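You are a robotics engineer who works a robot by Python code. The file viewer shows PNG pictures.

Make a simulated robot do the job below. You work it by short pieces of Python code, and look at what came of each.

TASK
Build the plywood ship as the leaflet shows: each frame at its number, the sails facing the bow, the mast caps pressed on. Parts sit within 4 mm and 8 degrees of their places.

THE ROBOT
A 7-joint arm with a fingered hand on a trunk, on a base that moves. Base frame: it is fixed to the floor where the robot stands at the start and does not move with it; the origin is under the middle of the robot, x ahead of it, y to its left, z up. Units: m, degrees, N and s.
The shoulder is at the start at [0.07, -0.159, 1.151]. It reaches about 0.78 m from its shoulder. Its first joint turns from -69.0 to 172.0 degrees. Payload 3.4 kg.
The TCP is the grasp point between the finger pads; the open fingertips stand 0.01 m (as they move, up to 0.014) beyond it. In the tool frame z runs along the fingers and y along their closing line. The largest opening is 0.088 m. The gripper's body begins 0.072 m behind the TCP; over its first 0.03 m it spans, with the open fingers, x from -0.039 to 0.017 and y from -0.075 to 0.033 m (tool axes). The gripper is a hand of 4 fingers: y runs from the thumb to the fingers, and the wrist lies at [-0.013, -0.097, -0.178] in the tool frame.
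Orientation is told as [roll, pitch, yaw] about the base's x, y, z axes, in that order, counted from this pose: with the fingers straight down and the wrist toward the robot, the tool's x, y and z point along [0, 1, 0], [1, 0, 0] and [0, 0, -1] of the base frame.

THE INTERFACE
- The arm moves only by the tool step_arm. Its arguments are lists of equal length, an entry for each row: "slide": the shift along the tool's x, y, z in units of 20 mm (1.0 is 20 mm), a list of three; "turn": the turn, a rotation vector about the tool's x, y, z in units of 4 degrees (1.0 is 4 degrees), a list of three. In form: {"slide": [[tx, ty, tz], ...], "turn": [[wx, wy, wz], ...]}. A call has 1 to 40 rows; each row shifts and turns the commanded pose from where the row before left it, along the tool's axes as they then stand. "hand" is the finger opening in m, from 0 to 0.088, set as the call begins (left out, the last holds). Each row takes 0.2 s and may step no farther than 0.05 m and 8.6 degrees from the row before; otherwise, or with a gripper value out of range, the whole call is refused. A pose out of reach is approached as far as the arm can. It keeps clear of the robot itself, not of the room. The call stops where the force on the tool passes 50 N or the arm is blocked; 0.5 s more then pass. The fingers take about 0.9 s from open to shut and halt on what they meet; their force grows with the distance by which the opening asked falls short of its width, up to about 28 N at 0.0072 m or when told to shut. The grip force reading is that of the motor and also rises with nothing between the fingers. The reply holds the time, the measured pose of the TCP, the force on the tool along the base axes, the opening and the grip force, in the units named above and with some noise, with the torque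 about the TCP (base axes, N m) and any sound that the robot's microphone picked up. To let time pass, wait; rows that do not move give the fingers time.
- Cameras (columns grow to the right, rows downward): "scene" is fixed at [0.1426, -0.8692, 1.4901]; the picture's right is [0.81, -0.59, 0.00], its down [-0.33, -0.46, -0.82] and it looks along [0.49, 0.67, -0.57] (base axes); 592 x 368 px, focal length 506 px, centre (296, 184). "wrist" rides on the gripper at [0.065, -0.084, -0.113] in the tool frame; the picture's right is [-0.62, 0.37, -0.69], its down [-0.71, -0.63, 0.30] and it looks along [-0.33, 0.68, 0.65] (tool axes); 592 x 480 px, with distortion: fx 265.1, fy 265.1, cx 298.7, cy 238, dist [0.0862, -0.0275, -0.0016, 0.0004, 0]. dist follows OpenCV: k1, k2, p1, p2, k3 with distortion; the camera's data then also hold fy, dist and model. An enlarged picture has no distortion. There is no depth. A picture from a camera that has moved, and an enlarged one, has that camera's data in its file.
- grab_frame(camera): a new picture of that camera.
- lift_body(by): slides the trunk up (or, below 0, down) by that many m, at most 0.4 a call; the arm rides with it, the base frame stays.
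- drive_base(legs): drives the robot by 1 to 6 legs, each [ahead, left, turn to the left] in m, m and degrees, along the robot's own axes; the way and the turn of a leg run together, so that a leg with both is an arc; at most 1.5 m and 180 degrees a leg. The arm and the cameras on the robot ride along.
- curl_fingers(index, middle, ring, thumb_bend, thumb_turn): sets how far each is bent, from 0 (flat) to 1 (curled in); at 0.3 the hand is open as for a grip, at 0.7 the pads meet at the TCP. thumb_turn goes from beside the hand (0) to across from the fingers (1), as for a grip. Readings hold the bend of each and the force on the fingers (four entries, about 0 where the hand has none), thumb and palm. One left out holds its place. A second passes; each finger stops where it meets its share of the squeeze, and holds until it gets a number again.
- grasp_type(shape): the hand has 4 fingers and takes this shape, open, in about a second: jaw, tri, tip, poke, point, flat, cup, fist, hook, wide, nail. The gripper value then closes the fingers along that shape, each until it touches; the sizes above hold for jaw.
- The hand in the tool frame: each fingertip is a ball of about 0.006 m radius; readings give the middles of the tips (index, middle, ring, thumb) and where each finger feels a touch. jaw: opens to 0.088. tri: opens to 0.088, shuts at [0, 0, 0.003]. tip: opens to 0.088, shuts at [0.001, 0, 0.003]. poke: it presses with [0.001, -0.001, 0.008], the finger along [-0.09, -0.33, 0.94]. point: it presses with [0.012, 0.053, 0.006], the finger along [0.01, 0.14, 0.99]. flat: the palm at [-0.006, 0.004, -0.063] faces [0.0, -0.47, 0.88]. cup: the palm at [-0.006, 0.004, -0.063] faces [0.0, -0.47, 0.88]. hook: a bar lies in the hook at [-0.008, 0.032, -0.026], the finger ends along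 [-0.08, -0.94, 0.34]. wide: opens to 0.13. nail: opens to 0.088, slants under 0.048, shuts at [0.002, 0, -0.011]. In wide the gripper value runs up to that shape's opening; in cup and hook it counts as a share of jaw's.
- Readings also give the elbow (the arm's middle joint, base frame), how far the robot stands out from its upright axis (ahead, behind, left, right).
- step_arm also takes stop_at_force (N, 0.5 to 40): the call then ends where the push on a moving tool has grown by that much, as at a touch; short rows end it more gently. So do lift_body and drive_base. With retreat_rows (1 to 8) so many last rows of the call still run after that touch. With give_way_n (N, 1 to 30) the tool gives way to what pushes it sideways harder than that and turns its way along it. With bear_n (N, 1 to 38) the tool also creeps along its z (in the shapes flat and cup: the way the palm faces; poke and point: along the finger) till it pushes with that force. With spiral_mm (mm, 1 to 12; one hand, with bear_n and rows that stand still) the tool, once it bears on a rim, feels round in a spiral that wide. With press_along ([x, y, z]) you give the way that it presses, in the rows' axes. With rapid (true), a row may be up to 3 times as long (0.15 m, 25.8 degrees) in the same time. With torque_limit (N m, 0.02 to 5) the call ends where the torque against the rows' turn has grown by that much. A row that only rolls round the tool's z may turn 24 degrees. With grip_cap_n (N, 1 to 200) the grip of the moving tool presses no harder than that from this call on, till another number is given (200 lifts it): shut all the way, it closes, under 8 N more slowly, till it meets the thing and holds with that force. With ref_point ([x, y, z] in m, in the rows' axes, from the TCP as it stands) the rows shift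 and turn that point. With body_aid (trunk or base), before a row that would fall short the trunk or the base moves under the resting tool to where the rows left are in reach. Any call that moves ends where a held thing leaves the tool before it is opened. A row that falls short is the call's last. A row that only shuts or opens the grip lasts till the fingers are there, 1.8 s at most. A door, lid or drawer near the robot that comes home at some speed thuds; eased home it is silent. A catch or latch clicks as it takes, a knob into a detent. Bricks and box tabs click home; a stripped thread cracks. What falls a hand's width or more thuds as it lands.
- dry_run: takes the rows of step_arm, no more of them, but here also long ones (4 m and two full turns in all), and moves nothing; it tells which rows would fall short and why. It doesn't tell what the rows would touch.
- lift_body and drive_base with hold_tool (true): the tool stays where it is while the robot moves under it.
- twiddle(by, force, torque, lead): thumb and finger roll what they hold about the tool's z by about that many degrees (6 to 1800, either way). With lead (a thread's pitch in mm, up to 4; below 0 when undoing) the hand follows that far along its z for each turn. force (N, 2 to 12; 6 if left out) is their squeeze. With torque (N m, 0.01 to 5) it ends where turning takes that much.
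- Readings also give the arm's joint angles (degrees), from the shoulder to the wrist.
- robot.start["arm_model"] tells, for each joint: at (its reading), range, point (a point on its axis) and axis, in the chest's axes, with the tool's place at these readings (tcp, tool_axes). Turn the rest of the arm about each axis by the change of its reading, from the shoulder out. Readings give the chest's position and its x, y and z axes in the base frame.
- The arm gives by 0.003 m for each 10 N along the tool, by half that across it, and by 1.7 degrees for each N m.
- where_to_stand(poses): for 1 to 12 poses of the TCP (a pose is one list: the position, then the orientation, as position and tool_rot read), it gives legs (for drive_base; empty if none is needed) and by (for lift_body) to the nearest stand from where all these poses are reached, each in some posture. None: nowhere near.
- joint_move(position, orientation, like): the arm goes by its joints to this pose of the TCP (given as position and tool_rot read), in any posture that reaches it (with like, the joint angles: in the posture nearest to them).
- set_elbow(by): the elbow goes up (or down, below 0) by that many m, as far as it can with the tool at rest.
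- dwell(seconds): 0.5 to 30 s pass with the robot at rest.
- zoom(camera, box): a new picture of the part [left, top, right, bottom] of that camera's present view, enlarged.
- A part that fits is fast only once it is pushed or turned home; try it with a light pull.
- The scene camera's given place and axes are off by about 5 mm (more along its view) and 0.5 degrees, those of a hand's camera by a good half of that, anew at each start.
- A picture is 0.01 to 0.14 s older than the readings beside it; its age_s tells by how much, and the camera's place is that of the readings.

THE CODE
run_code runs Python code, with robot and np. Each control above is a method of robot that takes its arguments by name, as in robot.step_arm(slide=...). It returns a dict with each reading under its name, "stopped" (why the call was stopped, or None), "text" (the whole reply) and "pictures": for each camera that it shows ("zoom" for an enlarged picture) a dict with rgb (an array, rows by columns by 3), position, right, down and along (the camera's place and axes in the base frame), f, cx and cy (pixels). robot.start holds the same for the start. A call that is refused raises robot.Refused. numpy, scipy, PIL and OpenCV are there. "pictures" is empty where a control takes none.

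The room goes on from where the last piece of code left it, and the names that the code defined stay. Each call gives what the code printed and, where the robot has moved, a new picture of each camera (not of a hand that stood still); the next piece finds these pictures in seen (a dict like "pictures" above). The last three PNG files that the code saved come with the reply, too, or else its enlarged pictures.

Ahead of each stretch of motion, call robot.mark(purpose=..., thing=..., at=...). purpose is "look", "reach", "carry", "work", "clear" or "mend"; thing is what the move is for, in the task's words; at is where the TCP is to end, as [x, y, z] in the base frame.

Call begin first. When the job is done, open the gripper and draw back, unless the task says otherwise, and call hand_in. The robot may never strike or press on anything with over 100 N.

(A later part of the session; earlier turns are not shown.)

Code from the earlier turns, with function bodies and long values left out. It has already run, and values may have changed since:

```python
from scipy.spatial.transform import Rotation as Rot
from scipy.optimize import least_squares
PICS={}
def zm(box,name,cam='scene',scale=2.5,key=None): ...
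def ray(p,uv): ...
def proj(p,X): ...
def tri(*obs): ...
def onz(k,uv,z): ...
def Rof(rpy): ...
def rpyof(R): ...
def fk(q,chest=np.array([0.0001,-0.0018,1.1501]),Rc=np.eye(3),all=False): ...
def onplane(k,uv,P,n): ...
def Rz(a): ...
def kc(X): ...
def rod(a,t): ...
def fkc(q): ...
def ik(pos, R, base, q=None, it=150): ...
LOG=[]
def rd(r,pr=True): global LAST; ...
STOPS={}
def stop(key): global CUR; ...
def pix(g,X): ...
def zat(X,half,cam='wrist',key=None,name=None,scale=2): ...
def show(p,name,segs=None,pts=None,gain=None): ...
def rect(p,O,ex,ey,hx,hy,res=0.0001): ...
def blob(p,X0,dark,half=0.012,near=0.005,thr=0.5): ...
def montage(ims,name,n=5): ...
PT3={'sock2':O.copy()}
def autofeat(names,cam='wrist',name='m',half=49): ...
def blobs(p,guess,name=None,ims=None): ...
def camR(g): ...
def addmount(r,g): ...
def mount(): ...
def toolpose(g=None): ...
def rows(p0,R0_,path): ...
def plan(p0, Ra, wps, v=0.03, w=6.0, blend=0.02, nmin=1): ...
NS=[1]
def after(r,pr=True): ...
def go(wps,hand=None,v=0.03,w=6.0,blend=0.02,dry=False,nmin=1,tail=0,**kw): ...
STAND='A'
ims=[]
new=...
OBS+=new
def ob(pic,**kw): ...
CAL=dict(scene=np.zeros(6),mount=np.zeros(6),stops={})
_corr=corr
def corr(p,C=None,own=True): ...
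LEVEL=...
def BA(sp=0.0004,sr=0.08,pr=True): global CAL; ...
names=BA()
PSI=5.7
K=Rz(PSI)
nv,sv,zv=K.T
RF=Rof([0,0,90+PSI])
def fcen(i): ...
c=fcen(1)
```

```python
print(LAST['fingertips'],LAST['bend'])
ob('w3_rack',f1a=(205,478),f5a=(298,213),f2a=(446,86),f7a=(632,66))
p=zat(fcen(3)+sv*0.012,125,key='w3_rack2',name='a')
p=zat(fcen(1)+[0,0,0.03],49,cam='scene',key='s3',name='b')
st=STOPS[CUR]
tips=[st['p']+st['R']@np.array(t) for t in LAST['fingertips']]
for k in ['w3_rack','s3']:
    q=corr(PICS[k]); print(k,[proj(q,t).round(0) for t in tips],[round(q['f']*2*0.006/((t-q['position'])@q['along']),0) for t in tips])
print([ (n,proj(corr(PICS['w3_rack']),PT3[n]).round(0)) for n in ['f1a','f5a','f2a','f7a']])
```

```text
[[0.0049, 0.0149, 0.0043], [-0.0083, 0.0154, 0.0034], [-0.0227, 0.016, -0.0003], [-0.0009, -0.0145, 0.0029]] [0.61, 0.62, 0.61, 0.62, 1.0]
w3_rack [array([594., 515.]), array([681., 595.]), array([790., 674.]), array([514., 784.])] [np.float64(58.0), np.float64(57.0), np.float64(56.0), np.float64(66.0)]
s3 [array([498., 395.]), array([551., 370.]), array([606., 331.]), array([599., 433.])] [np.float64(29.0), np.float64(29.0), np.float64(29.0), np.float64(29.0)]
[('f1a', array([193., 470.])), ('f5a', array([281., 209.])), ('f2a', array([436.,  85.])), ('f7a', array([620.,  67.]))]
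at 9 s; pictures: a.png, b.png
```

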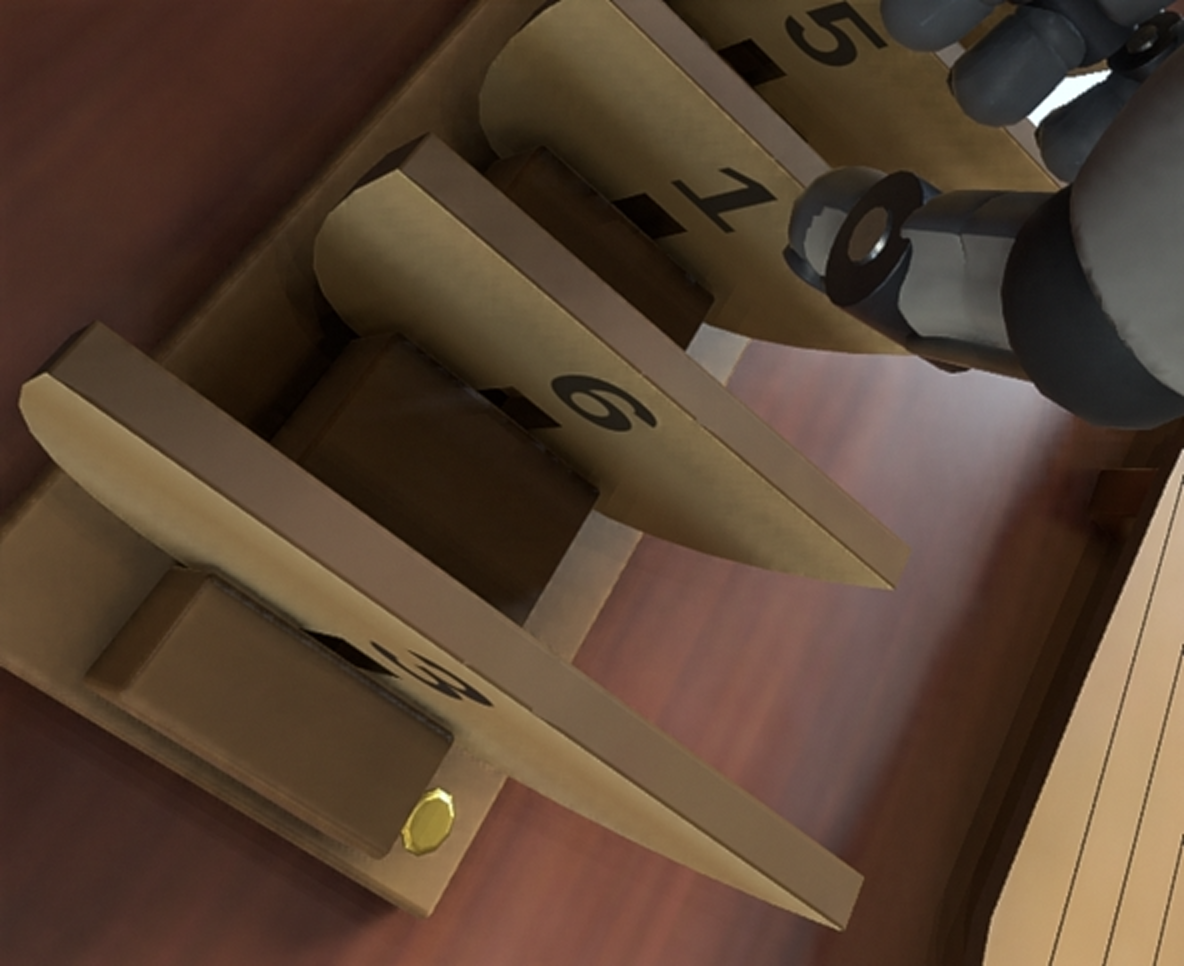

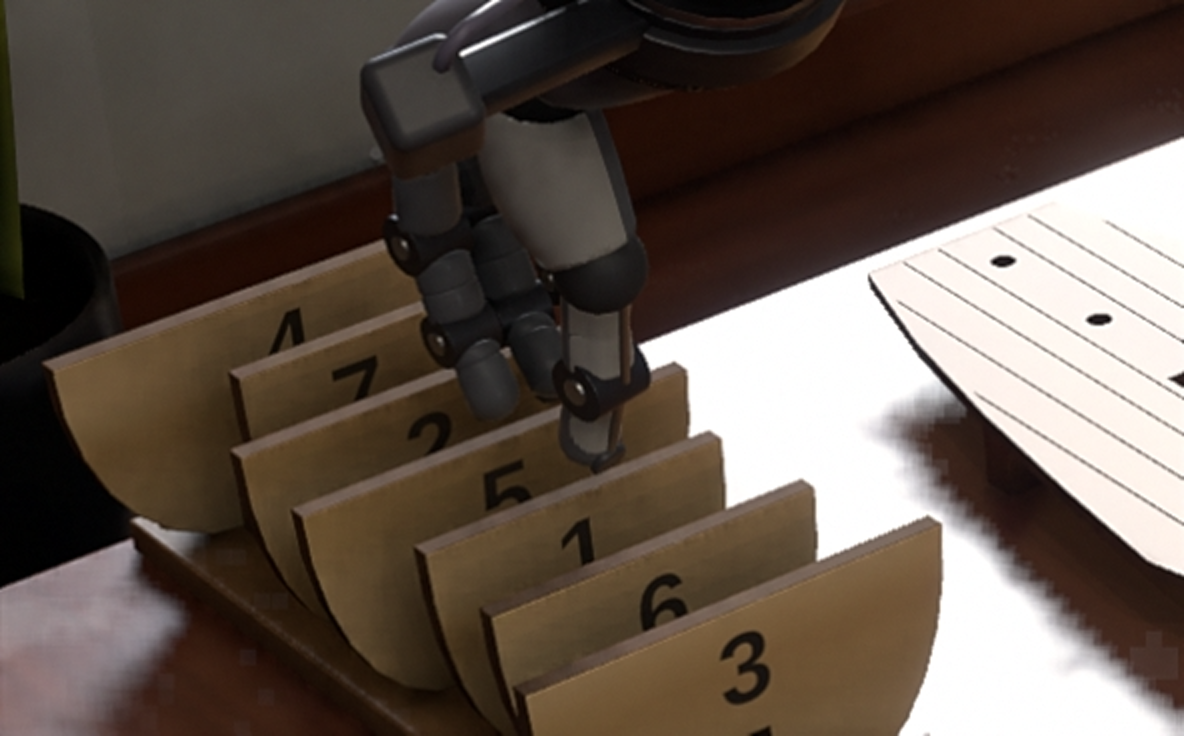

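```python
ob('w3_rack2',f3a=(48,373),f3b=(843,931),f6a=(400,170),f6b=(893,588))
KNOWN=[] # (pic,uv,world point,sigma m)
KNOWN+=[(PICS['w3_rack'],(610,511),tips[0],0.0006),(PICS['w3_rack'],(698,602),tips[1],0.0006),(PICS['s3'],(493,396),tips[0],0.0008),(PICS['s3'],(589,437),tips[3],0.001)]
def BA(sp=0.0003,sr=0.06,pr=True,show_=()):
    global CAL
    from collections import Counter
    cnt=Counter(n for n,p,u in set((n,p['stop'],0) for n,p,u in OBS)); lv=set(sum(LEVEL,[]))
    names=sorted(n for n in cnt if cnt[n]>1 or (n in lv and any(cnt[m]>1 for L in LEVEL if n in L for m in L)))
    st=sorted(set(p['stop'] for n,p,u in OBS if p['cam']=='wrist'),key=lambda s:int(s[1:]))
    for n in names:
        if n not in PT3:
            o=[(corr(p),u) for m,p,u in OBS if m==n]; PT3[n]=tri(*o)[0] if cnt[n]>1 else onz(*o[0],0.84)
    x0=np.r_[CAL['scene'],CAL['mount'],np.concatenate([CAL['stops'].get(s,np.zeros(6)) for s in st]),np.concatenate([PT3[n] for n in names])]
    ob_=[(n,p,u) for n,p,u in OBS if n in names]; no=len(ob_)
    ni=np.array([names.index(n) for n,p,u in ob_]+[len(names)+i for i in range(len(KNOWN))])
    si=np.array([st.index(p['stop']) if p['cam']=='wrist' else len(st) for n,p,u in ob_]+[len(st)]*len(KNOWN))
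    sig=np.array([max(0.8/p['f'],0.0008 if p['cam']=='wrist' else 0.0003) for n,p,u in ob_]+[s/np.linalg.norm(X-p['position']) for p,u,X,s in KNOWN])
    ob_+=[('K',p,u) for p,u,X,s in KNOWN]; XK=np.array([k[2] for k in KNOWN])
    isw=np.array([p['cam']=='wrist' for n,p,u in ob_])
    Rc=np.array([camR(p) for n,p,u in ob_]);Pc=np.array([p['position'] for n,p,u in ob_])
    xy=np.array([[(u[0]/p['scale']-p['cx'])/p['f'],(u[1]/p['scale']-p['cy'])/p['f']] for n,p,u in ob_])
    LI=[[names.index(n) for n in L if n in names] for L in LEVEL]
    def f(x):
        S_=x[12:12+6*len(st)].reshape(-1,6);X=np.vstack([x[12+6*len(st):].reshape(-1,3),XK]);S2=np.vstack([S_,np.zeros(6)])
        E=np.where(isw[:,None],x[6:12],x[:6])
        pos=Pc+np.einsum('nij,nj->ni',Rc,E[:,:3])+S2[si,:3]
        R=Rot.from_rotvec(S2[:,3:]).as_matrix()[si]@Rc@np.where(isw[:,None,None],Rot.from_rotvec(x[9:12]).as_matrix(),Rot.from_rotvec(x[3:6]).as_matrix())
        d=np.einsum('nji,nj->ni',R,X[ni]-pos)
        r=(d[:,:2]/d[:,2:]-xy)/sig[:,None]; r=r/(1+(r**2).sum(1,keepdims=True)/9)**0.25
        out=[r.ravel(),x[:3]/[.005,.005,.01],x[3:6]/np.radians(.5),x[6:9]/.003,x[9:12]/np.radians(.3),(S_[:,:3]/sp).ravel(),(S_[:,3:]/np.radians(sr)).ravel()]
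        for L in LI:
            if len(L)>1: z=X[L,2]; out.append((z-z.mean())/0.00015)
        return np.concatenate(out)
    s=least_squares(f,x0,x_scale=0.001,max_nfev=15); x=s.x
    CAL=dict(scene=x[:6],mount=x[6:12],stops={k:x[12+6*i:18+6*i] for i,k in enumerate(st)})
    for n,X in zip(names,x[12+6*len(st):].reshape(-1,3)): PT3[n]=X
    cov=np.linalg.inv(s.jac.T@s.jac);sd=np.sqrt(np.diag(cov));u6=np.r_[[1000]*3,[57.3]*3]
    if pr:
        print('scene',(x[:6]*u6).round(2),'mount',(x[6:12]*u6).round(2),'sd',(sd[6:12]*u6).round(2))
        for k in st[-4:]: print(k,(CAL['stops'][k]*u6).round(2))
        r=s.fun[:2*len(ob_)].reshape(-1,2);print('rms',r.std().round(2),[(n,p['stop'],a.round(1)) for (n,p,u),a in zip(ob_,r) if np.abs(a).max()>2.5])
        for n in show_: print(n,PT3[n],(sd[12+6*len(st)+3*names.index(n):][:3]*1000).round(2))
    return names
BA(show_=['sock1','sock2','sock3','f1a','f1b','f3a','f3b'])
for i in range(1,8): d=PT3['f%db'%i]-PT3['f%da'%i]; print(i,fcen(i),np.linalg.norm(d).round(4),np.degrees(np.arctan2(d[1],d[0])).round(2))
q=corr(PICS['w3_rack2']);z=PT3['f3a'][2]
print(np.linalg.norm(onz(q,(48,373),z)-onz(q,(98,321),z)),np.linalg.norm(onz(q,(843,931),z)-onz(q,(864,877),z)))
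```

```text
scene [-2.55  5.06 -2.18  0.2   0.51  0.03] mount [-1.07 -1.44  1.33  0.38  0.02  0.03] sd [0.46 0.44 0.82 0.09 0.09 0.07]
w0 [-0.01  0.19  0.18  0.03 -0.04 -0.01]
w1 [-0.05 -0.13  0.03  0.02  0.06 -0.01]
w2 [ 0.23 -0.03 -0.01  0.01 -0.09  0.04]
w3 [-0.01 -0.06 -0.15 -0.02  0.01 -0.02]
rms 0.39 []
sock1 [ 0.5725 -0.0955  0.871 ] [0.78 0.66 1.06]
sock2 [ 0.5797 -0.1714  0.871 ] [0.85 0.51 1.05]
sock3 [ 0.5871 -0.2471  0.871 ] [0.92 0.46 1.05]
f1a [0.548  0.1629 0.844 ] [0.5  0.8  0.86]
f1b [0.6194 0.1699 0.844 ] [0.67 1.03 0.86]
f3a [0.5401 0.1017 0.844 ] [0.51 0.66 0.85]
f3b [0.639  0.1112 0.844 ] [0.67 0.78 0.85]
1 [0.5835 0.1689 0.844 ] 0.0717 5.59
2 [0.5778 0.2291 0.844 ] 0.0877 5.6
3 [0.5893 0.1089 0.844 ] 0.0994 5.5
4 [0.5719 0.2887 0.844 ] 0.1097 5.35
5 [0.5806 0.199  0.844 ] 0.0931 5.29
6 [0.5864 0.1388 0.844 ] 0.0773 5.43
7 [0.5745 0.2588 0.844 ] 0.0532 4.96
0.0048866377292043316 0.004975128740306669
at 9 s; pictures: none, as the robot has not moved
```

```python
def fing(r=None):
    r=r or LAST; print('   tips',r['fingertips'],'ff',r['finger forces'],{k:v for k,v in r.items() if 'touch' in k or 'sound' in k})
def still(n=3,**kw): return after(robot.step_arm(slide=[[0,0,0]]*n,turn=[[0,0,0]]*n,**kw))
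go([(fcen(1)+[0,0,-0.004],RF)],v=0.008,stop_at_force=4)
if not LAST['stopped']:
    still(1,hand=0.0,grip_cap_n=10); fing(); print(LAST['text'])
p=zat(fcen(1)+[0,0,-0.015],90,name='a')
```

```text
t 11.0 stop: stopped in row 6: the force on the tool changed by as much as was asked; the commanded pose now lies on the row's line, as far along as the tool got pos [0.5854, 0.1687, 0.8429] rot [-0.3, 0.1, 95.7] F [0.8, 0.3, 1.3] M [0.02, -0.01, 0.01] w 0.017 gf 0.0 q [125.6, -10.9, 9.7, 104.8, -108.5, 36.7, 33.5]
   extra {'touch': [None, [-0.0093, 0.028, 0.0028], None, None], "joints allow a turn about the tool's z of": [20.0, -50.0], 'stopped in row 6': "the force on the tool changed by as much as was asked; the commanded pose now lies on the row's line, as far along as the tool got"}
    w4 cam-tcp [0.5834 0.1704 0.8434] [-0.26  0.13 95.81]
at 11 s; pictures: scene, wrist, a.png
```

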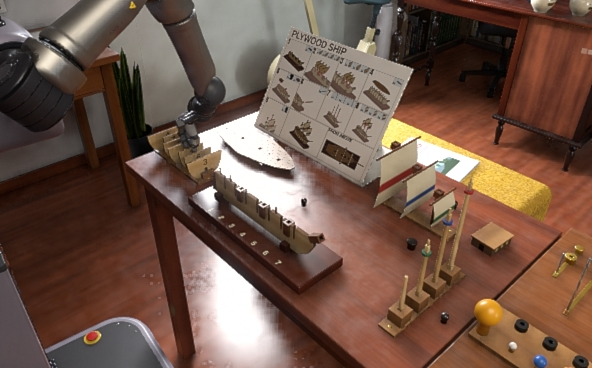

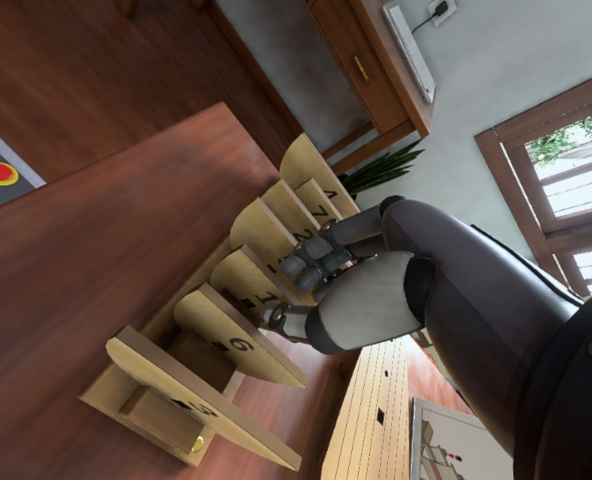

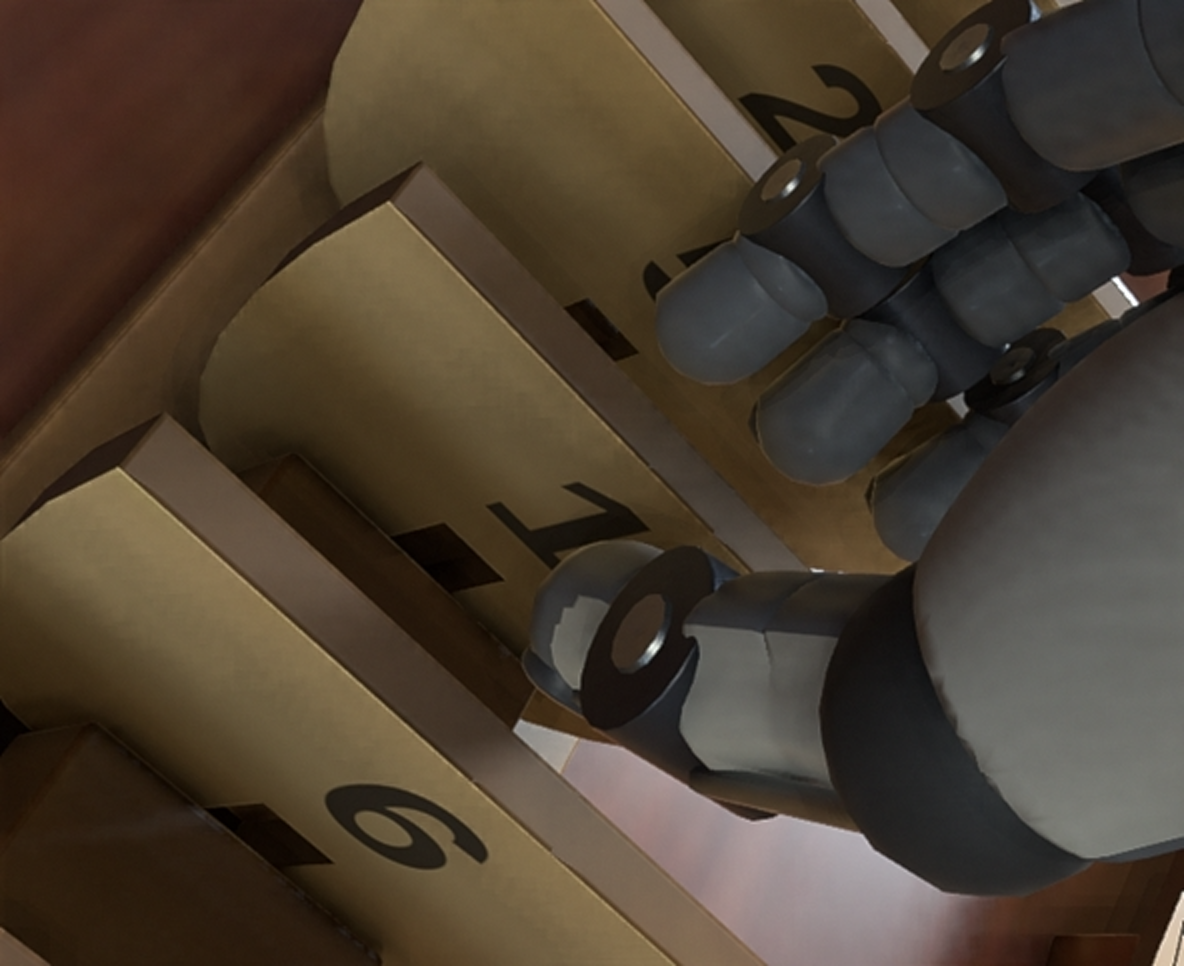

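```python
p=zat(fcen(1)+[0,0,-0.015],90,key='w4_a')
ob('w4_a',f1a=(391,203),f6a=(119,467))
p=zat(fcen(3)+sv*0.005,125,key='w4_b',name='a')
q=corr(p);print([(n,proj(q,PT3[n]).round(0)) for n in ['f3a','f3b','f6a','f6b']]); print([(n,proj(corr(PICS['w4_a']),PT3[n]).round(0)) for n in ['f1a','f6a']])
fing()
p=zat(fcen(1)+[0,0,0.0],49,cam='scene',key='s4',name='b')
```

```text
[('f3a', array([ 44., 322.])), ('f3b', array([913., 952.])), ('f6a', array([428.,  97.])), ('f6b', array([952., 567.]))]
[('f1a', array([404., 212.])), ('f6a', array([133., 486.]))]
   tips [[0.0049, 0.0149, 0.0043], [-0.0083, 0.0154, 0.0034], [-0.0227, 0.016, -0.0003], [-0.0001, -0.0155, 0.0034]] ff [0.0, 0.6, 0.0, 0.1, 0.0, 0.0] {'touch': [None, [-0.0093, 0.028, 0.0028], None, None]}
at 11 s; pictures: a.png, b.png
```

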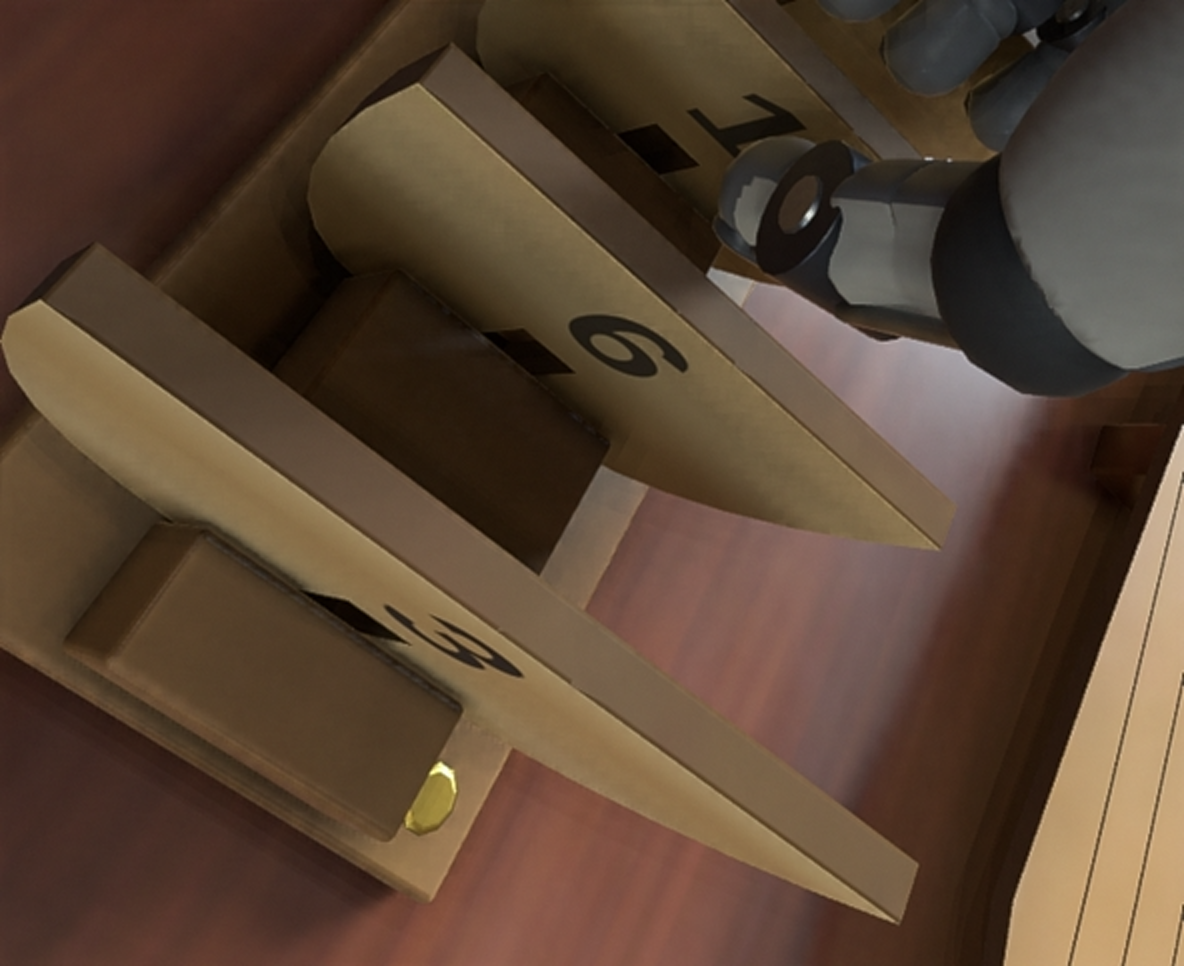

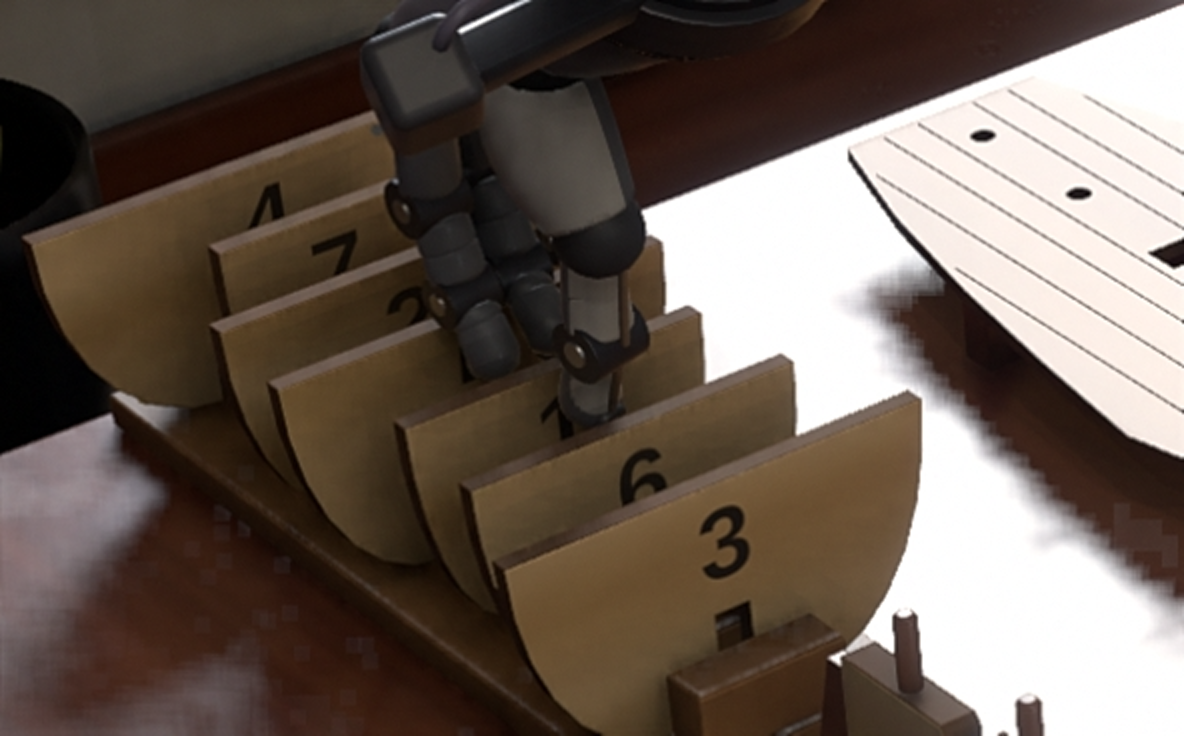

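```python
ob('w4_b',f3a=(40,299),f3b=(898,922),f6a=(419,82),f6b=(939,549))
BA(sp=0.0008,sr=0.15,show_=['sock1','sock2','f1a','f1b'])
STOPS['w0']['rd']=robot.start
for k in ['w0','w1','w2','w3','w4']:
    g=STOPS[k]['cam'];r=STOPS[k]['rd'];p,R=toolpose(g);e=CAL['stops'][k]
    pt=g['position']+e[:3]+Rot.from_rotvec(e[3:]).apply(p-g['position'])
    Rc=np.array(r['chest axes']).T; pf,Rf=fk(r['joint angles'],np.array(r['chest position']),Rc)
    print(k,'BA-cam',((pt-p)*1000).round(1),'read-cam',((r['position']-p)*1000).round(1),'fk-cam',((pf-p)*1000).round(1),'rot',np.degrees(e[3:]).round(2),np.degrees(Rot.from_matrix(Rof(r['tool_rot'])@R.T).as_rotvec()).round(2),g['age_s'],r['chest position'])
```

```text
scene [-1.8   4.14 -2.78  0.14  0.48  0.02] mount [-0.99 -1.8   0.91  0.29  0.01 -0.03] sd [0.54 0.56 1.2  0.13 0.13 0.11]
w1 [ 0.25 -0.39  0.31  0.04  0.06 -0.01]
w2 [ 0.23 -0.09 -0.31  0.04 -0.14  0.09]
w3 [-0.    0.45 -1.01 -0.01 -0.   -0.01]
w4 [ 0.95 -0.64  1.12 -0.02 -0.05 -0.06]
rms 0.38 []
sock1 [ 0.5724 -0.0957  0.8711] [1.12 0.98 1.41]
sock2 [ 0.5798 -0.1715  0.8711] [1.23 0.79 1.41]
f1a [0.5481 0.1632 0.8435] [0.7  1.21 1.12]
f1b [0.6194 0.1703 0.8435] [0.9  1.43 1.12]
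w0 BA-cam [0.  0.4 0.6] read-cam [ 0.2  1.6 -0. ] fk-cam [1.3 2.2 1.1] rot [ 0.02 -0.07 -0.05] [ 0.08 -0.03 -0.05] 0.019 [0.0001, -0.0018, 1.1501]
w1 BA-cam [ 0.1 -0.3  0.2] read-cam [ 0.4 -0.9  1.5] fk-cam [1.  2.  0.1] rot [ 0.04  0.06 -0.01] [ 0.12 -0.01  0.03] 0.025 [0.1725, 0.133, 1.1498]
w2 BA-cam [ 0.5  0.2 -0. ] read-cam [ 1.1  0.3 -0.2] fk-cam [0.3 2.  0.2] rot [ 0.04 -0.14  0.09] [-0.   -0.16  0.08] 0.044 [0.1752, 0.1341, 1.1507]
w3 BA-cam [ 0.   0.4 -1. ] read-cam [-1.1  0.7 -1.9] fk-cam [-0.2  2.3 -1.9] rot [-0.01 -0.   -0.01] [-0.15 -0.03  0.05] 0.043 [0.1756, 0.1359, 1.1502]
w4 BA-cam [ 1.2 -0.7  1.1] read-cam [ 2.  -1.7 -0.5] fk-cam [1.3 0.9 0.2] rot [-0.02 -0.05 -0.06] [ 0.04 -0.03 -0.11] 0.033 [0.1755, 0.1359, 1.1502]
at 11 s; pictures: none, as the robot has not moved
```

```python
EST=dict(p=None,R=None,P=None,PR=None)
FKB=np.array([0.0006,0.0019,0.0])
def meas(r,g):
    p,R=toolpose(g); R2=Rof(r['tool_rot'])
    return (p+np.array(r['position']))/2, Rot.from_matrix([R,R2]).mean().as_matrix()
def after(r,pr=True,path=None):
    rd(r,pr); NS[0]+=1; g=stop('w%d'%NS[0]); addmount(r,g); pm,Rm_=meas(r,g)
    if path is None or EST['p'] is None: EST.update(p=pm,R=Rm_,P=np.eye(3)*0.0007**2,PR=0.1**2); inn=np.zeros(3)
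    else:
        pp,Rp=path[-1]; d=np.linalg.norm(pp-EST['p']); P=EST['P']+np.eye(3)*(0.0001+min(0.004*d,0.0006))**2; PR=EST['PR']+(0.02+min(d*0.7,0.15))**2
        if r['stopped']:
            pts=np.array([EST['p']]+[a for a,_ in path]); best=None
            for i in range(len(path)):
                a,b=pts[i],pts[i+1]; L=np.linalg.norm(b-a)
                if L<1e-6: continue
                u=np.clip((pm-a)@(b-a)/L**2,0,1); x=a+u*(b-a)
                if best is None or np.linalg.norm(x-pm)<best[0]: best=(np.linalg.norm(x-pm),x,(b-a)/L)
            if best: pp=best[1]; P=P+np.outer(best[2],best[2])*0.005**2
            Rp=Rm_ if np.degrees(Rot.from_matrix(Rp.T@Rm_).magnitude())>1 else Rp
        inn=pm-pp
        if np.linalg.norm(inn)>0.004: P=P+np.eye(3)*0.003**2
        G=P@np.linalg.inv(P+np.eye(3)*0.0007**2); gr=PR/(PR+0.1**2); dr=Rot.from_matrix(Rm_@Rp.T).as_rotvec()
        if np.degrees(np.linalg.norm(dr))>1: gr=1
        EST.update(p=pp+G@inn,P=(np.eye(3)-G)@P,R=Rot.from_rotvec(dr*gr).as_matrix()@Rp,PR=(1-gr)*PR)
    STOPS[CUR].update(p=EST['p'].copy(),R=EST['R'].copy(),stand=STAND)
    if pr: print('   ',CUR,'est',EST['p'],rpyof(EST['R']).round(2),'inn',(inn*1000).round(1))
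    return r
_rd=rd
def rd(r,pr=True):
    global LAST
    LAST=r; LOG.append({k:v for k,v in r.items() if k!='pictures'})
    if pr:
        print('t',r.get('t'),'stop:',(r.get('stopped') or '')[:90],'| F',r.get('contact_force'),'M',r.get('moment'),'w',r.get('gripper_width'),'gf',r.get('grasp_force'),'ff',r.get('finger forces'),'q',np.round(r.get('joint angles')).astype(int).tolist())
        ex={k:v for k,v in r.items() if k not in robot.start and k!='pictures' and not k.startswith('joints allow') and not k.startswith('stopped')}
        if ex: print('   extra',ex)
    return r
def go(wps,hand=None,v=0.03,w=6.0,blend=0.02,dry=False,nmin=1,tail=0,head=0,pr=True,**kw):
    p,R=EST['p'],EST['R']; path=[(p,R)]*head+plan(p,R,wps,v,w,blend,nmin); path+=[path[-1]]*tail; sl,tu=rows(p,R,path)
    if dry: print(len(sl),robot.dry_run(slide=sl,turn=tu)['text'].split('fingertips at')[0]); return
    if hand is not None: kw['hand']=hand
    return after(robot.step_arm(slide=sl,turn=tu,**kw),pr,path)
def still(n=1,pr=True,**kw): return after(robot.step_arm(slide=[[0,0,0]]*n,turn=[[0,0,0]]*n,**kw),pr,[(EST['p'],EST['R'])])
p,R=toolpose(); EST.update(p=p+[0.0012,-0.0007,0.0008],R=R,P=np.eye(3)*0.0005**2,PR=0.01)
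go([(fcen(1)-sv*0.001+[0,0,-0.003],RF)],v=0.002,hand=0.010,head=1,stop_at_force=4)
if not LAST['stopped']:
    still(1,hand=0.0,grip_cap_n=10); fing()
p=zat(fcen(1)+[0,0,-0.015],90,name='a')
```

```text
t 12.2 stop: stopped in row 1: the force on the tool changed by as much as was asked; the commanded pos | F [0.8, -0.7, 5.4] M [-0.01, 0.02, 0.0] w 0.0085 gf 15.9 ff [5.8, 1.3, 1.6, 0.0, 14.3, 0.0] q [126, -11, 10, 105, -109, 37, 34]
   extra {'touch': [[0.0037, 0.0031, 0.0044], [-0.01, 0.0027, 0.0042], [-0.0228, 0.0028, 0.0039], [-0.0018, -0.0014, 0.0053]]}
    w5 est [0.5844 0.1704 0.8456] [-0.16  0.11 95.72] inn [-1.2  1.   1.6]
at 12 s; pictures: scene, wrist, a.png
```

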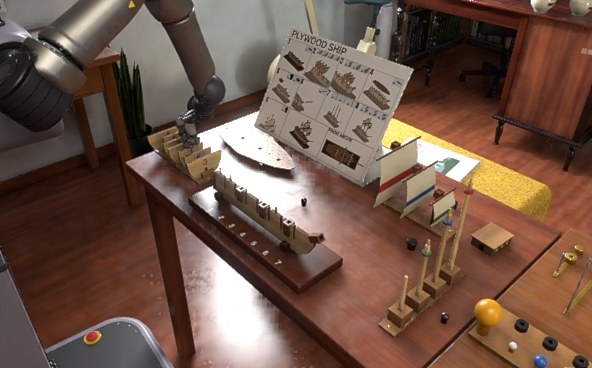

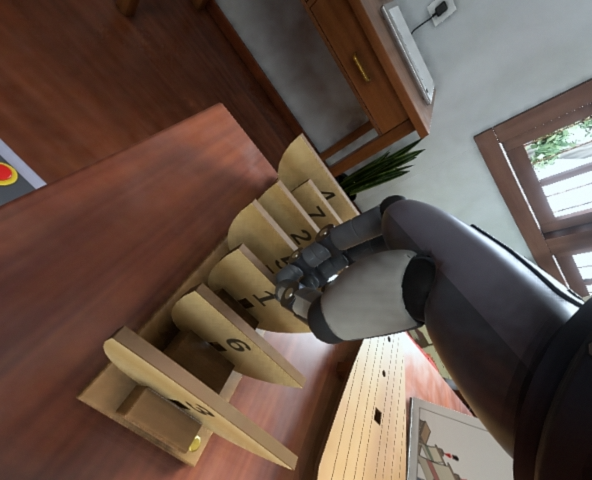

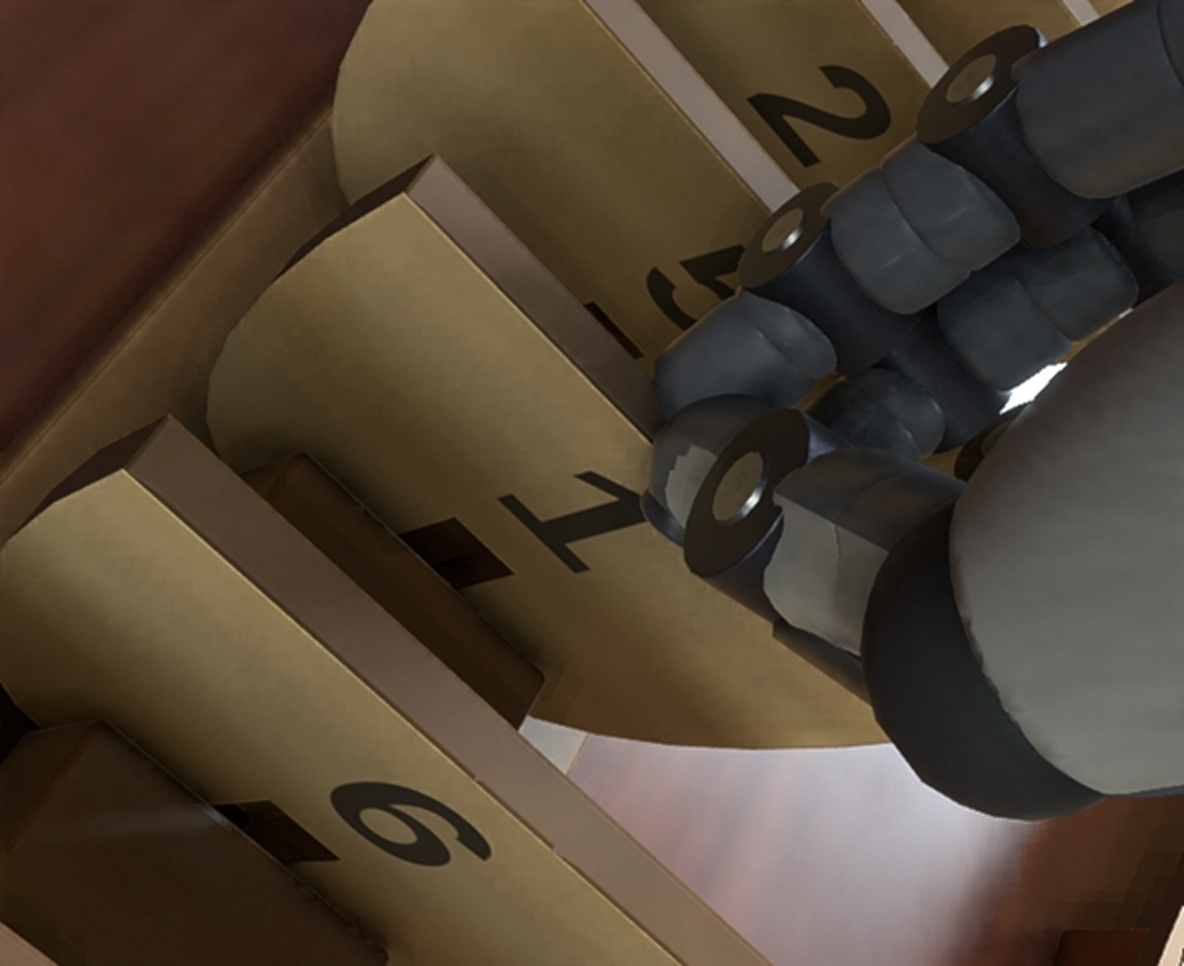

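```python
print(LAST['text'])
p=zat(fcen(1)+[0,0,0.0],49,cam='scene',key='s5',name='b')
```

```text
t: 12.2
position: [0.583, 0.17, 0.846]
tool_rot: [-0.3, 0.2, 95.7]
contact_force: [0.8, -0.7, 5.4]
moment: [-0.01, 0.02, 0.0]
gripper_width: 0.0085
grasp_force: 15.9
shape: jaw
bend: [0.71, 0.7, 0.7, 0.68, 1.0]
finger forces: [5.8, 1.3, 1.6, 0.0, 14.3, 0.0]
fingertips: [[0.004, 0.006, 0.0023], [-0.0094, 0.0073, 0.0011], [-0.0229, 0.0052, 0.0006], [0.0012, -0.0002, -0.001]]
touch: [[0.0037, 0.0031, 0.0044], [-0.01, 0.0027, 0.0042], [-0.0228, 0.0028, 0.0039], [-0.0018, -0.0014, 0.0053]]
joint angles: [126.0, -11.0, 9.7, 104.9, -108.6, 36.9, 33.8]
elbow: [0.4808, 0.0383, 1.2894]
joints allow a turn about the tool's z of: [20.0, -40.0]
trunk travel left (down, up): [-0.773, 0.067]
robot x, y, heading: [0.175, 0.1351, 0.4]
stands out: [0.484, 0.243, 0.251, 0.252]
chest position: [0.1743, 0.1344, 1.1506]
chest axes: [[1.0, 0.004, -0.0001], [-0.004, 1.0, 0.0006], [0.0001, -0.0006, 1.0]]
stopped in row 1: the force on the tool changed by as much as was asked; the commanded pose now lies on the row's line, as far along as the tool got
at 13 s; pictures: b.png
```

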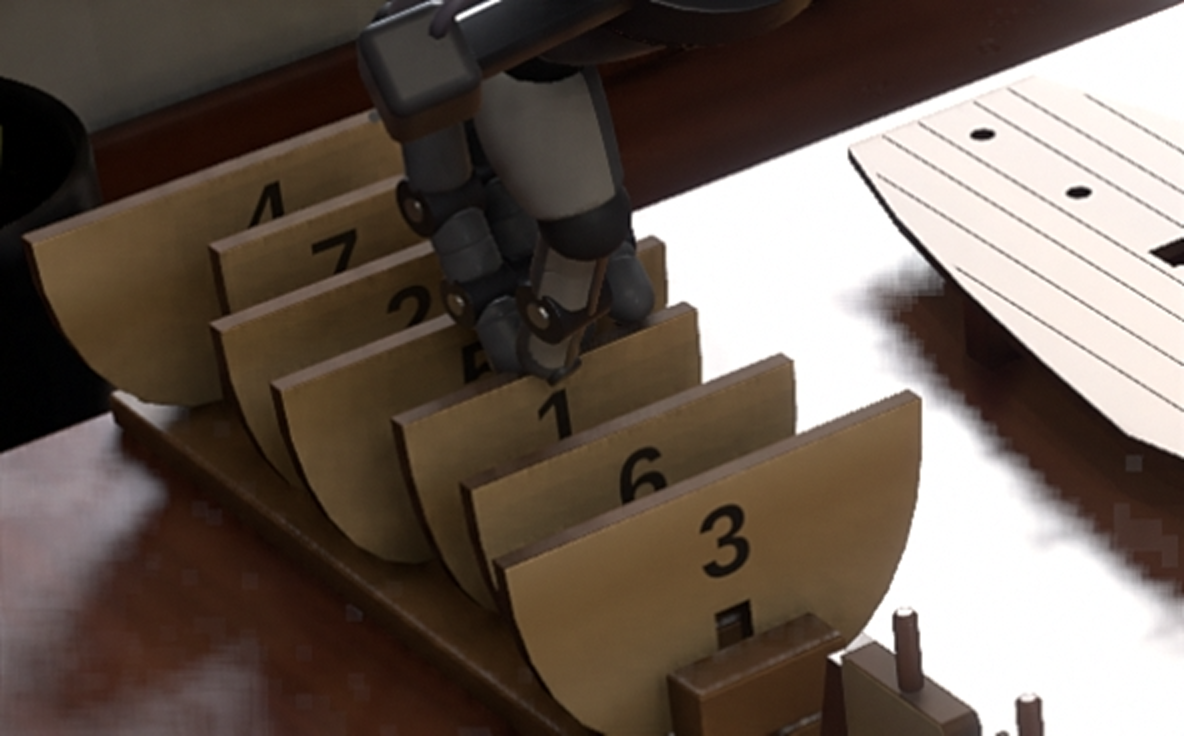

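```python
def intool(p):
    # camera expressed in the tool frame
    g=STOPS[p['stop']]['cam']; tp,R=toolpose(g); q=corr(p,own=False); q=dict(q)
    q['position']=R.T@(q['position']-tp)
    for k in('right','down','along'): q[k]=R.T@q[k]
    return q
q=intool(PICS['w3_rack'])
for n,uv,x in [('iDIP',(676,378),0.0125),('iPIP',(843,260),0.014),('tIP',(540,787),0.007),('mDIP',(880,545),-0.016)]:
    print(n,[ (onplane(q,uv,[xx,0,0],np.array([1.,0,0]))*1000).round(1) for xx in (x-0.002,x,x+0.002)])
# with the scene view for depth
st=STOPS['w3']; qs=dict(corr(PICS['s3'])); qs['position']=st['R'].T@(qs['position']-st['p']-CAL['stops']['w3'][:3])
for k in('right','down','along'): qs[k]=st['R'].T@qs[k]
for n,a,b in [('iDIP',(676,378),(440,344)),('iPIP',(843,260),(403,243)),('tIP',(540,787),(576,387))]: print(n,tri((q,a),(qs,b)))
```

```text
iDIP [array([10.5, 26.4, -4.7]), array([12.5, 22.5, -8.6]), array([ 14.5,  18.6, -12.4])]
iPIP [array([ 12. ,  33. , -25.7]), array([ 14. ,  28.8, -28.9]), array([ 16. ,  24.6, -32.1])]
tIP [array([  5. , -21. ,  -8.9]), array([  7. , -23. , -12.3]), array([  9. , -25. , -15.6])]
mDIP [array([-18. ,  27.6, -10. ]), array([-16. ,  25. , -12.5]), array([-14. ,  22.4, -14.9])]
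iDIP (array([ 0.0115,  0.0236, -0.0073]), [np.float64(0.38), np.float64(0.38)])
iPIP (array([ 0.0159,  0.0245, -0.032 ]), [np.float64(0.14), np.float64(0.14)])
tIP (array([ 0.0089, -0.0255, -0.0164]), [np.float64(0.52), np.float64(0.52)])
at 13 s; pictures: none, as the robot has not moved
```

```python
p=zat(fcen(3)+sv*0.005,125,key='w5_b',name='a')
q=corr(p);print([(n,proj(q,PT3[n]).round(0)) for n in ['f3a','f3b','f6a','f6b']])
def corner(p,X,rad=22):
    pass
```

```text
[('f3a', array([ 41., 326.])), ('f3b', array([906., 945.])), ('f6a', array([425., 102.])), ('f6b', array([949., 567.]))]
at 13 s; pictures: a.png
```

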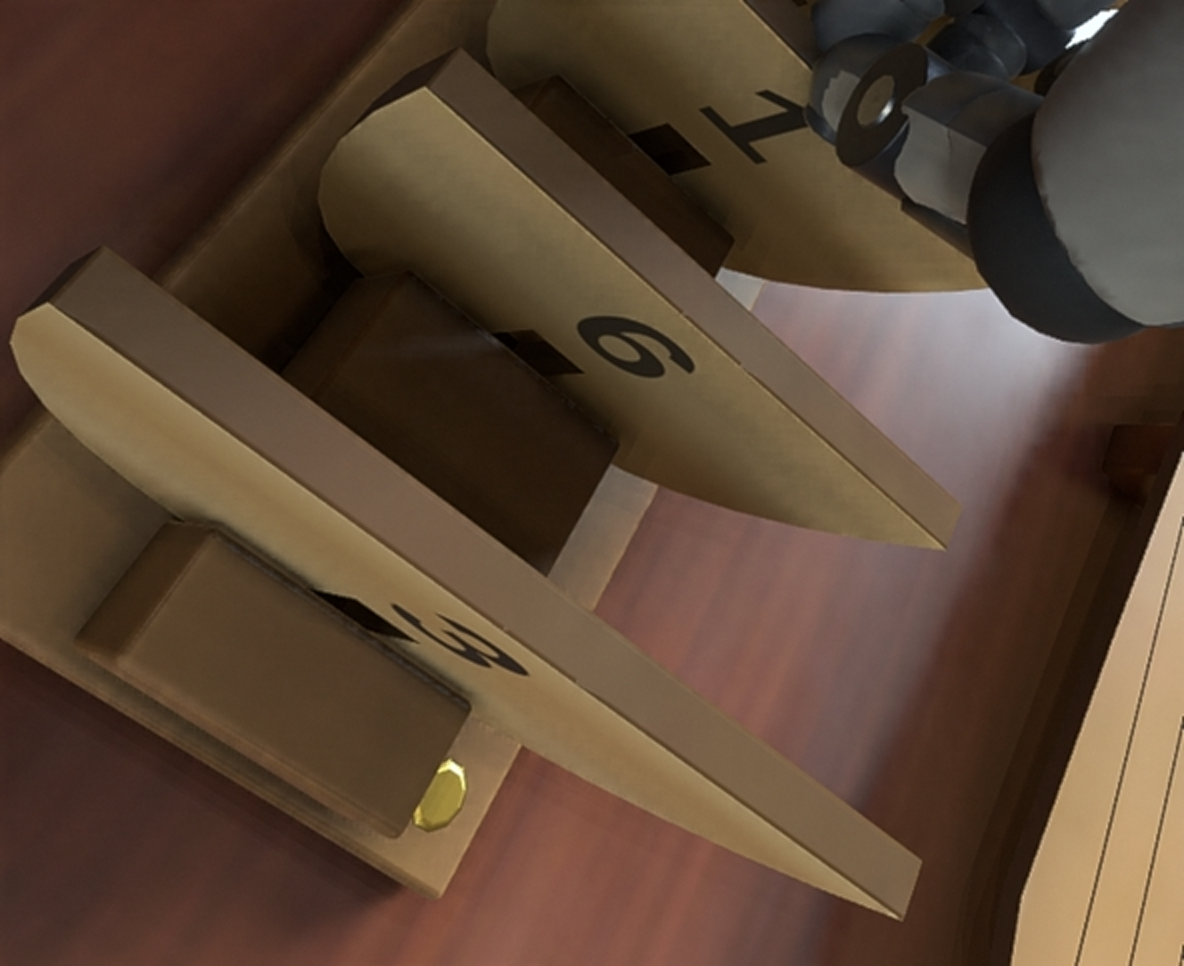

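```python
ob('w5_b',f3a=(49,302),f3b=(902,919),f6a=(427,87),f6b=(945,548))
TOUCH=[] # (stop,name,dir,tool point,sigma): dir.(PT3[name]-world(tool point))=0
TOUCH.append(('w5','f6a',zv,np.array([0,0.003,0.0038]),0.0006))
TOUCH.append(('w4','f6a',zv,np.array([-0.009,0.028,0.0028]),0.001))
def BA(sp=0.0005,sr=0.1,pr=True,show_=(),last=3):
    global CAL
    from collections import Counter
    from scipy.sparse import lil_matrix
    cnt=Counter(n for n,p,u in set((n,p['stop'],0) for n,p,u in OBS)); lv=set(sum(LEVEL,[]))
    names=sorted(n for n in cnt if cnt[n]>1 or (n in lv and any(cnt[m]>1 for L in LEVEL if n in L for m in L)))
    st=sorted(set(p['stop'] for n,p,u in OBS if p['cam']=='wrist'),key=lambda s:int(s[1:]))
    for n in names:
        if n not in PT3:
            o=[(corr(p),u) for m,p,u in OBS if m==n]; PT3[n]=tri(*o)[0] if cnt[n]>1 else onz(*o[0],0.84)
    TP={k:toolpose(STOPS[k]['cam']) for k in st}
    # prior mean of each stop's correction: half way to the arm's own reading
    mu=np.zeros((len(st),6)); arm=np.array([TP[k][0]-STOPS[k]['cam']['position'] for k in st])
    for i,k in enumerate(st):
        r=STOPS[k]['rd']; mu[i,3:]=0.5*Rot.from_matrix(Rof(r['tool_rot'])@TP[k][1].T).as_rotvec(); mu[i,:3]=0.5*(np.array(r['position'])-TP[k][0])
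    x0=np.r_[CAL['scene'],CAL['mount'],np.concatenate([CAL['stops'].get(s,np.zeros(6)) for s in st]),np.concatenate([PT3[n] for n in names])]
    ob_=[(n,p,u) for n,p,u in OBS if n in names]; no=len(ob_)
    ni=np.array([names.index(n) for n,p,u in ob_]+[len(names)+i for i in range(len(KNOWN))])
    si=np.array([st.index(p['stop']) if p['cam']=='wrist' else len(st) for n,p,u in ob_]+[len(st)]*len(KNOWN))
    sig=np.array([max(0.8/p['f'],0.0008 if p['cam']=='wrist' else 0.0003) for n,p,u in ob_]+[s/np.linalg.norm(X-p['position']) for p,u,X,s in KNOWN])
    ob_+=[('K',p,u) for p,u,X,s in KNOWN]; XK=np.array([k[2] for k in KNOWN])
    isw=np.array([p['cam']=='wrist' for n,p,u in ob_])
    Rc=np.array([camR(p) for n,p,u in ob_]);Pc=np.array([p['position'] for n,p,u in ob_])
    xy=np.array([[(u[0]/p['scale']-p['cx'])/p['f'],(u[1]/p['scale']-p['cy'])/p['f']] for n,p,u in ob_])
    LI=[[names.index(n) for n in L if n in names] for L in LEVEL]
    TI=[(st.index(k),names.index(n),d,TP[k][0]+TP[k][1]@t,STOPS[k]['cam']['position'],s) for k,n,d,t,s in TOUCH]
    def f(x):
        S_=x[12:12+6*len(st)].reshape(-1,6);X=np.vstack([x[12+6*len(st):].reshape(-1,3),XK]);S2=np.vstack([S_,np.zeros(6)])
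        E=np.where(isw[:,None],x[6:12],x[:6])
        pos=Pc+np.einsum('nij,nj->ni',Rc,E[:,:3])+S2[si,:3]
        R=Rot.from_rotvec(S2[:,3:]).as_matrix()[si]@Rc@np.where(isw[:,None,None],Rot.from_rotvec(x[9:12]).as_matrix(),Rot.from_rotvec(x[3:6]).as_matrix())
        d=np.einsum('nji,nj->ni',R,X[ni]-pos)
        r=(d[:,:2]/d[:,2:]-xy)/sig[:,None]; r=r/(1+(r**2).sum(1,keepdims=True)/9)**0.25
        out=[r.ravel(),x[:3]/[.005,.005,.01],x[3:6]/np.radians(.5),x[6:9]/.003,x[9:12]/np.radians(.3),((S_[:,:3]+np.cross(S_[:,3:],arm)-mu[:,:3])/sp).ravel(),((S_[:,3:]-mu[:,3:])/np.radians(sr)).ravel()]
        for L in LI:
            if len(L)>1: z=X[L,2]; out.append((z-z.mean())/0.00015)
        out.append([d@(X[j]-(W+S_[i,:3]+np.cross(S_[i,3:],W-c)))/s for i,j,d,W,c,s in TI])
        return np.concatenate(out)
    s=least_squares(f,x0,x_scale=0.001,max_nfev=8); x=s.x
    CAL=dict(scene=x[:6],mount=x[6:12],stops={k:x[12+6*i:18+6*i] for i,k in enumerate(st)})
    for n,X in zip(names,x[12+6*len(st):].reshape(-1,3)): PT3[n]=X
    cov=np.linalg.inv(s.jac.T@s.jac);sd=np.sqrt(np.diag(cov));u6=np.r_[[1000]*3,[57.3]*3]
    if pr:
        print('scene',(x[:6]*u6).round(2),'mount',(x[6:12]*u6).round(2),'sd',(sd[6:12]*u6).round(2),'touch',s.fun[-len(TI):].round(1))
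        for k in st[-last:]: print(k,(CAL['stops'][k]*u6).round(2),'tcp',truetool(k)[0])
        r=s.fun[:2*len(ob_)].reshape(-1,2);print('rms',r.std().round(2),[(n,p['stop'],a.round(1)) for (n,p,u),a in zip(ob_,r) if np.abs(a).max()>2.5])
        for n in show_: print(n,PT3[n],(sd[12+6*len(st)+3*names.index(n):][:3]*1000).round(2))
    return names
def truetool(k):
    g=STOPS[k]['cam'];p,R=toolpose(g);e=CAL['stops'][k];D=Rot.from_rotvec(e[3:]).as_matrix()
    return g['position']+e[:3]+D@(p-g['position']),D@R
BA(sp=0.0007,show_=['sock1','sock2','f1a','f1b'],last=6);print(fcen(1))
```

```text
scene [-0.41  3.86 -3.59  0.11  0.43 -0.04] mount [-1.01 -1.54  1.63  0.33  0.02 -0.09] sd [0.5  0.43 0.64 0.1  0.1  0.09] touch [0. 1.]
w0 [ 0.14  0.75  0.47  0.02 -0.07 -0.07] tcp [ 0.2684 -0.4391  1.0215]
w1 [ 0.32 -0.44  0.55  0.08  0.07  0.03] tcp [ 0.4432 -0.3038  1.0214]
w2 [ 0.25 -0.2  -0.26  0.03 -0.12  0.11] tcp [ 0.5627 -0.1979  0.9863]
w3 [-0.26  0.81 -1.44 -0.06 -0.03  0.01] tcp [0.5826 0.1709 0.8647]
w4 [ 0.86 -0.46  0.71  0.   -0.   -0.04] tcp [0.5843 0.1699 0.8441]
w5 [ 0.5  -1.29  0.56  0.01  0.01 -0.03] tcp [0.5843 0.1701 0.8461]
rms 0.39 []
sock1 [ 0.5729 -0.0955  0.8704] [0.81 0.78 0.97]
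sock2 [ 0.5803 -0.1714  0.8704] [0.89 0.64 0.96]
f1a [0.5482 0.164  0.8423] [0.5  0.71 0.6 ]
f1b [0.6197 0.1712 0.8423] [0.66 0.94 0.6 ]
[0.5837 0.1701 0.8423]
at 13 s; pictures: none, as the robot has not moved
```

```python
def tilt(a,R=None): return Rot.from_rotvec(nv*np.radians(a)).as_matrix()@(RF if R is None else R)
EST['p'],EST['R']=truetool('w5')
robot.mark(purpose='mend',thing='frame 1',at=(fcen(1)+[0,0,-0.003]).tolist())
go([(fcen(1)-sv*0.0012+[0,0,0.005],tilt(8))],hand=0.013,w=3,head=1,grip_cap_n=8); fing()
p=zat(fcen(1)+[0,0,-0.01],90,name='a')
```

```text
t 16.0 stop:  | F [0.5, 0.3, 7.3] M [-0.04, 0.02, -0.02] w 0.0132 gf 0.1 ff [0.0, 0.0, 0.0, 0.1, 6.9, 0.1] q [123, -4, 10, 104, -108, 42, 28]
   extra {'touch': [None, None, None, [0.0002, -0.0057, 0.0061]]}
    w6 est [0.5839 0.1685 0.8472] [-0.03 -7.97 95.77] inn [ 0.3 -1.3  0. ]
   tips [[0.0054, 0.0108, 0.0029], [-0.0091, 0.0111, 0.0023], [-0.0228, 0.0087, 0.0], [0.0009, -0.0066, -0.0007]] ff [0.0, 0.0, 0.0, 0.1, 6.9, 0.1] {'touch': [None, None, None, [0.0002, -0.0057, 0.0061]]}
at 16 s; pictures: scene, wrist, a.png
```

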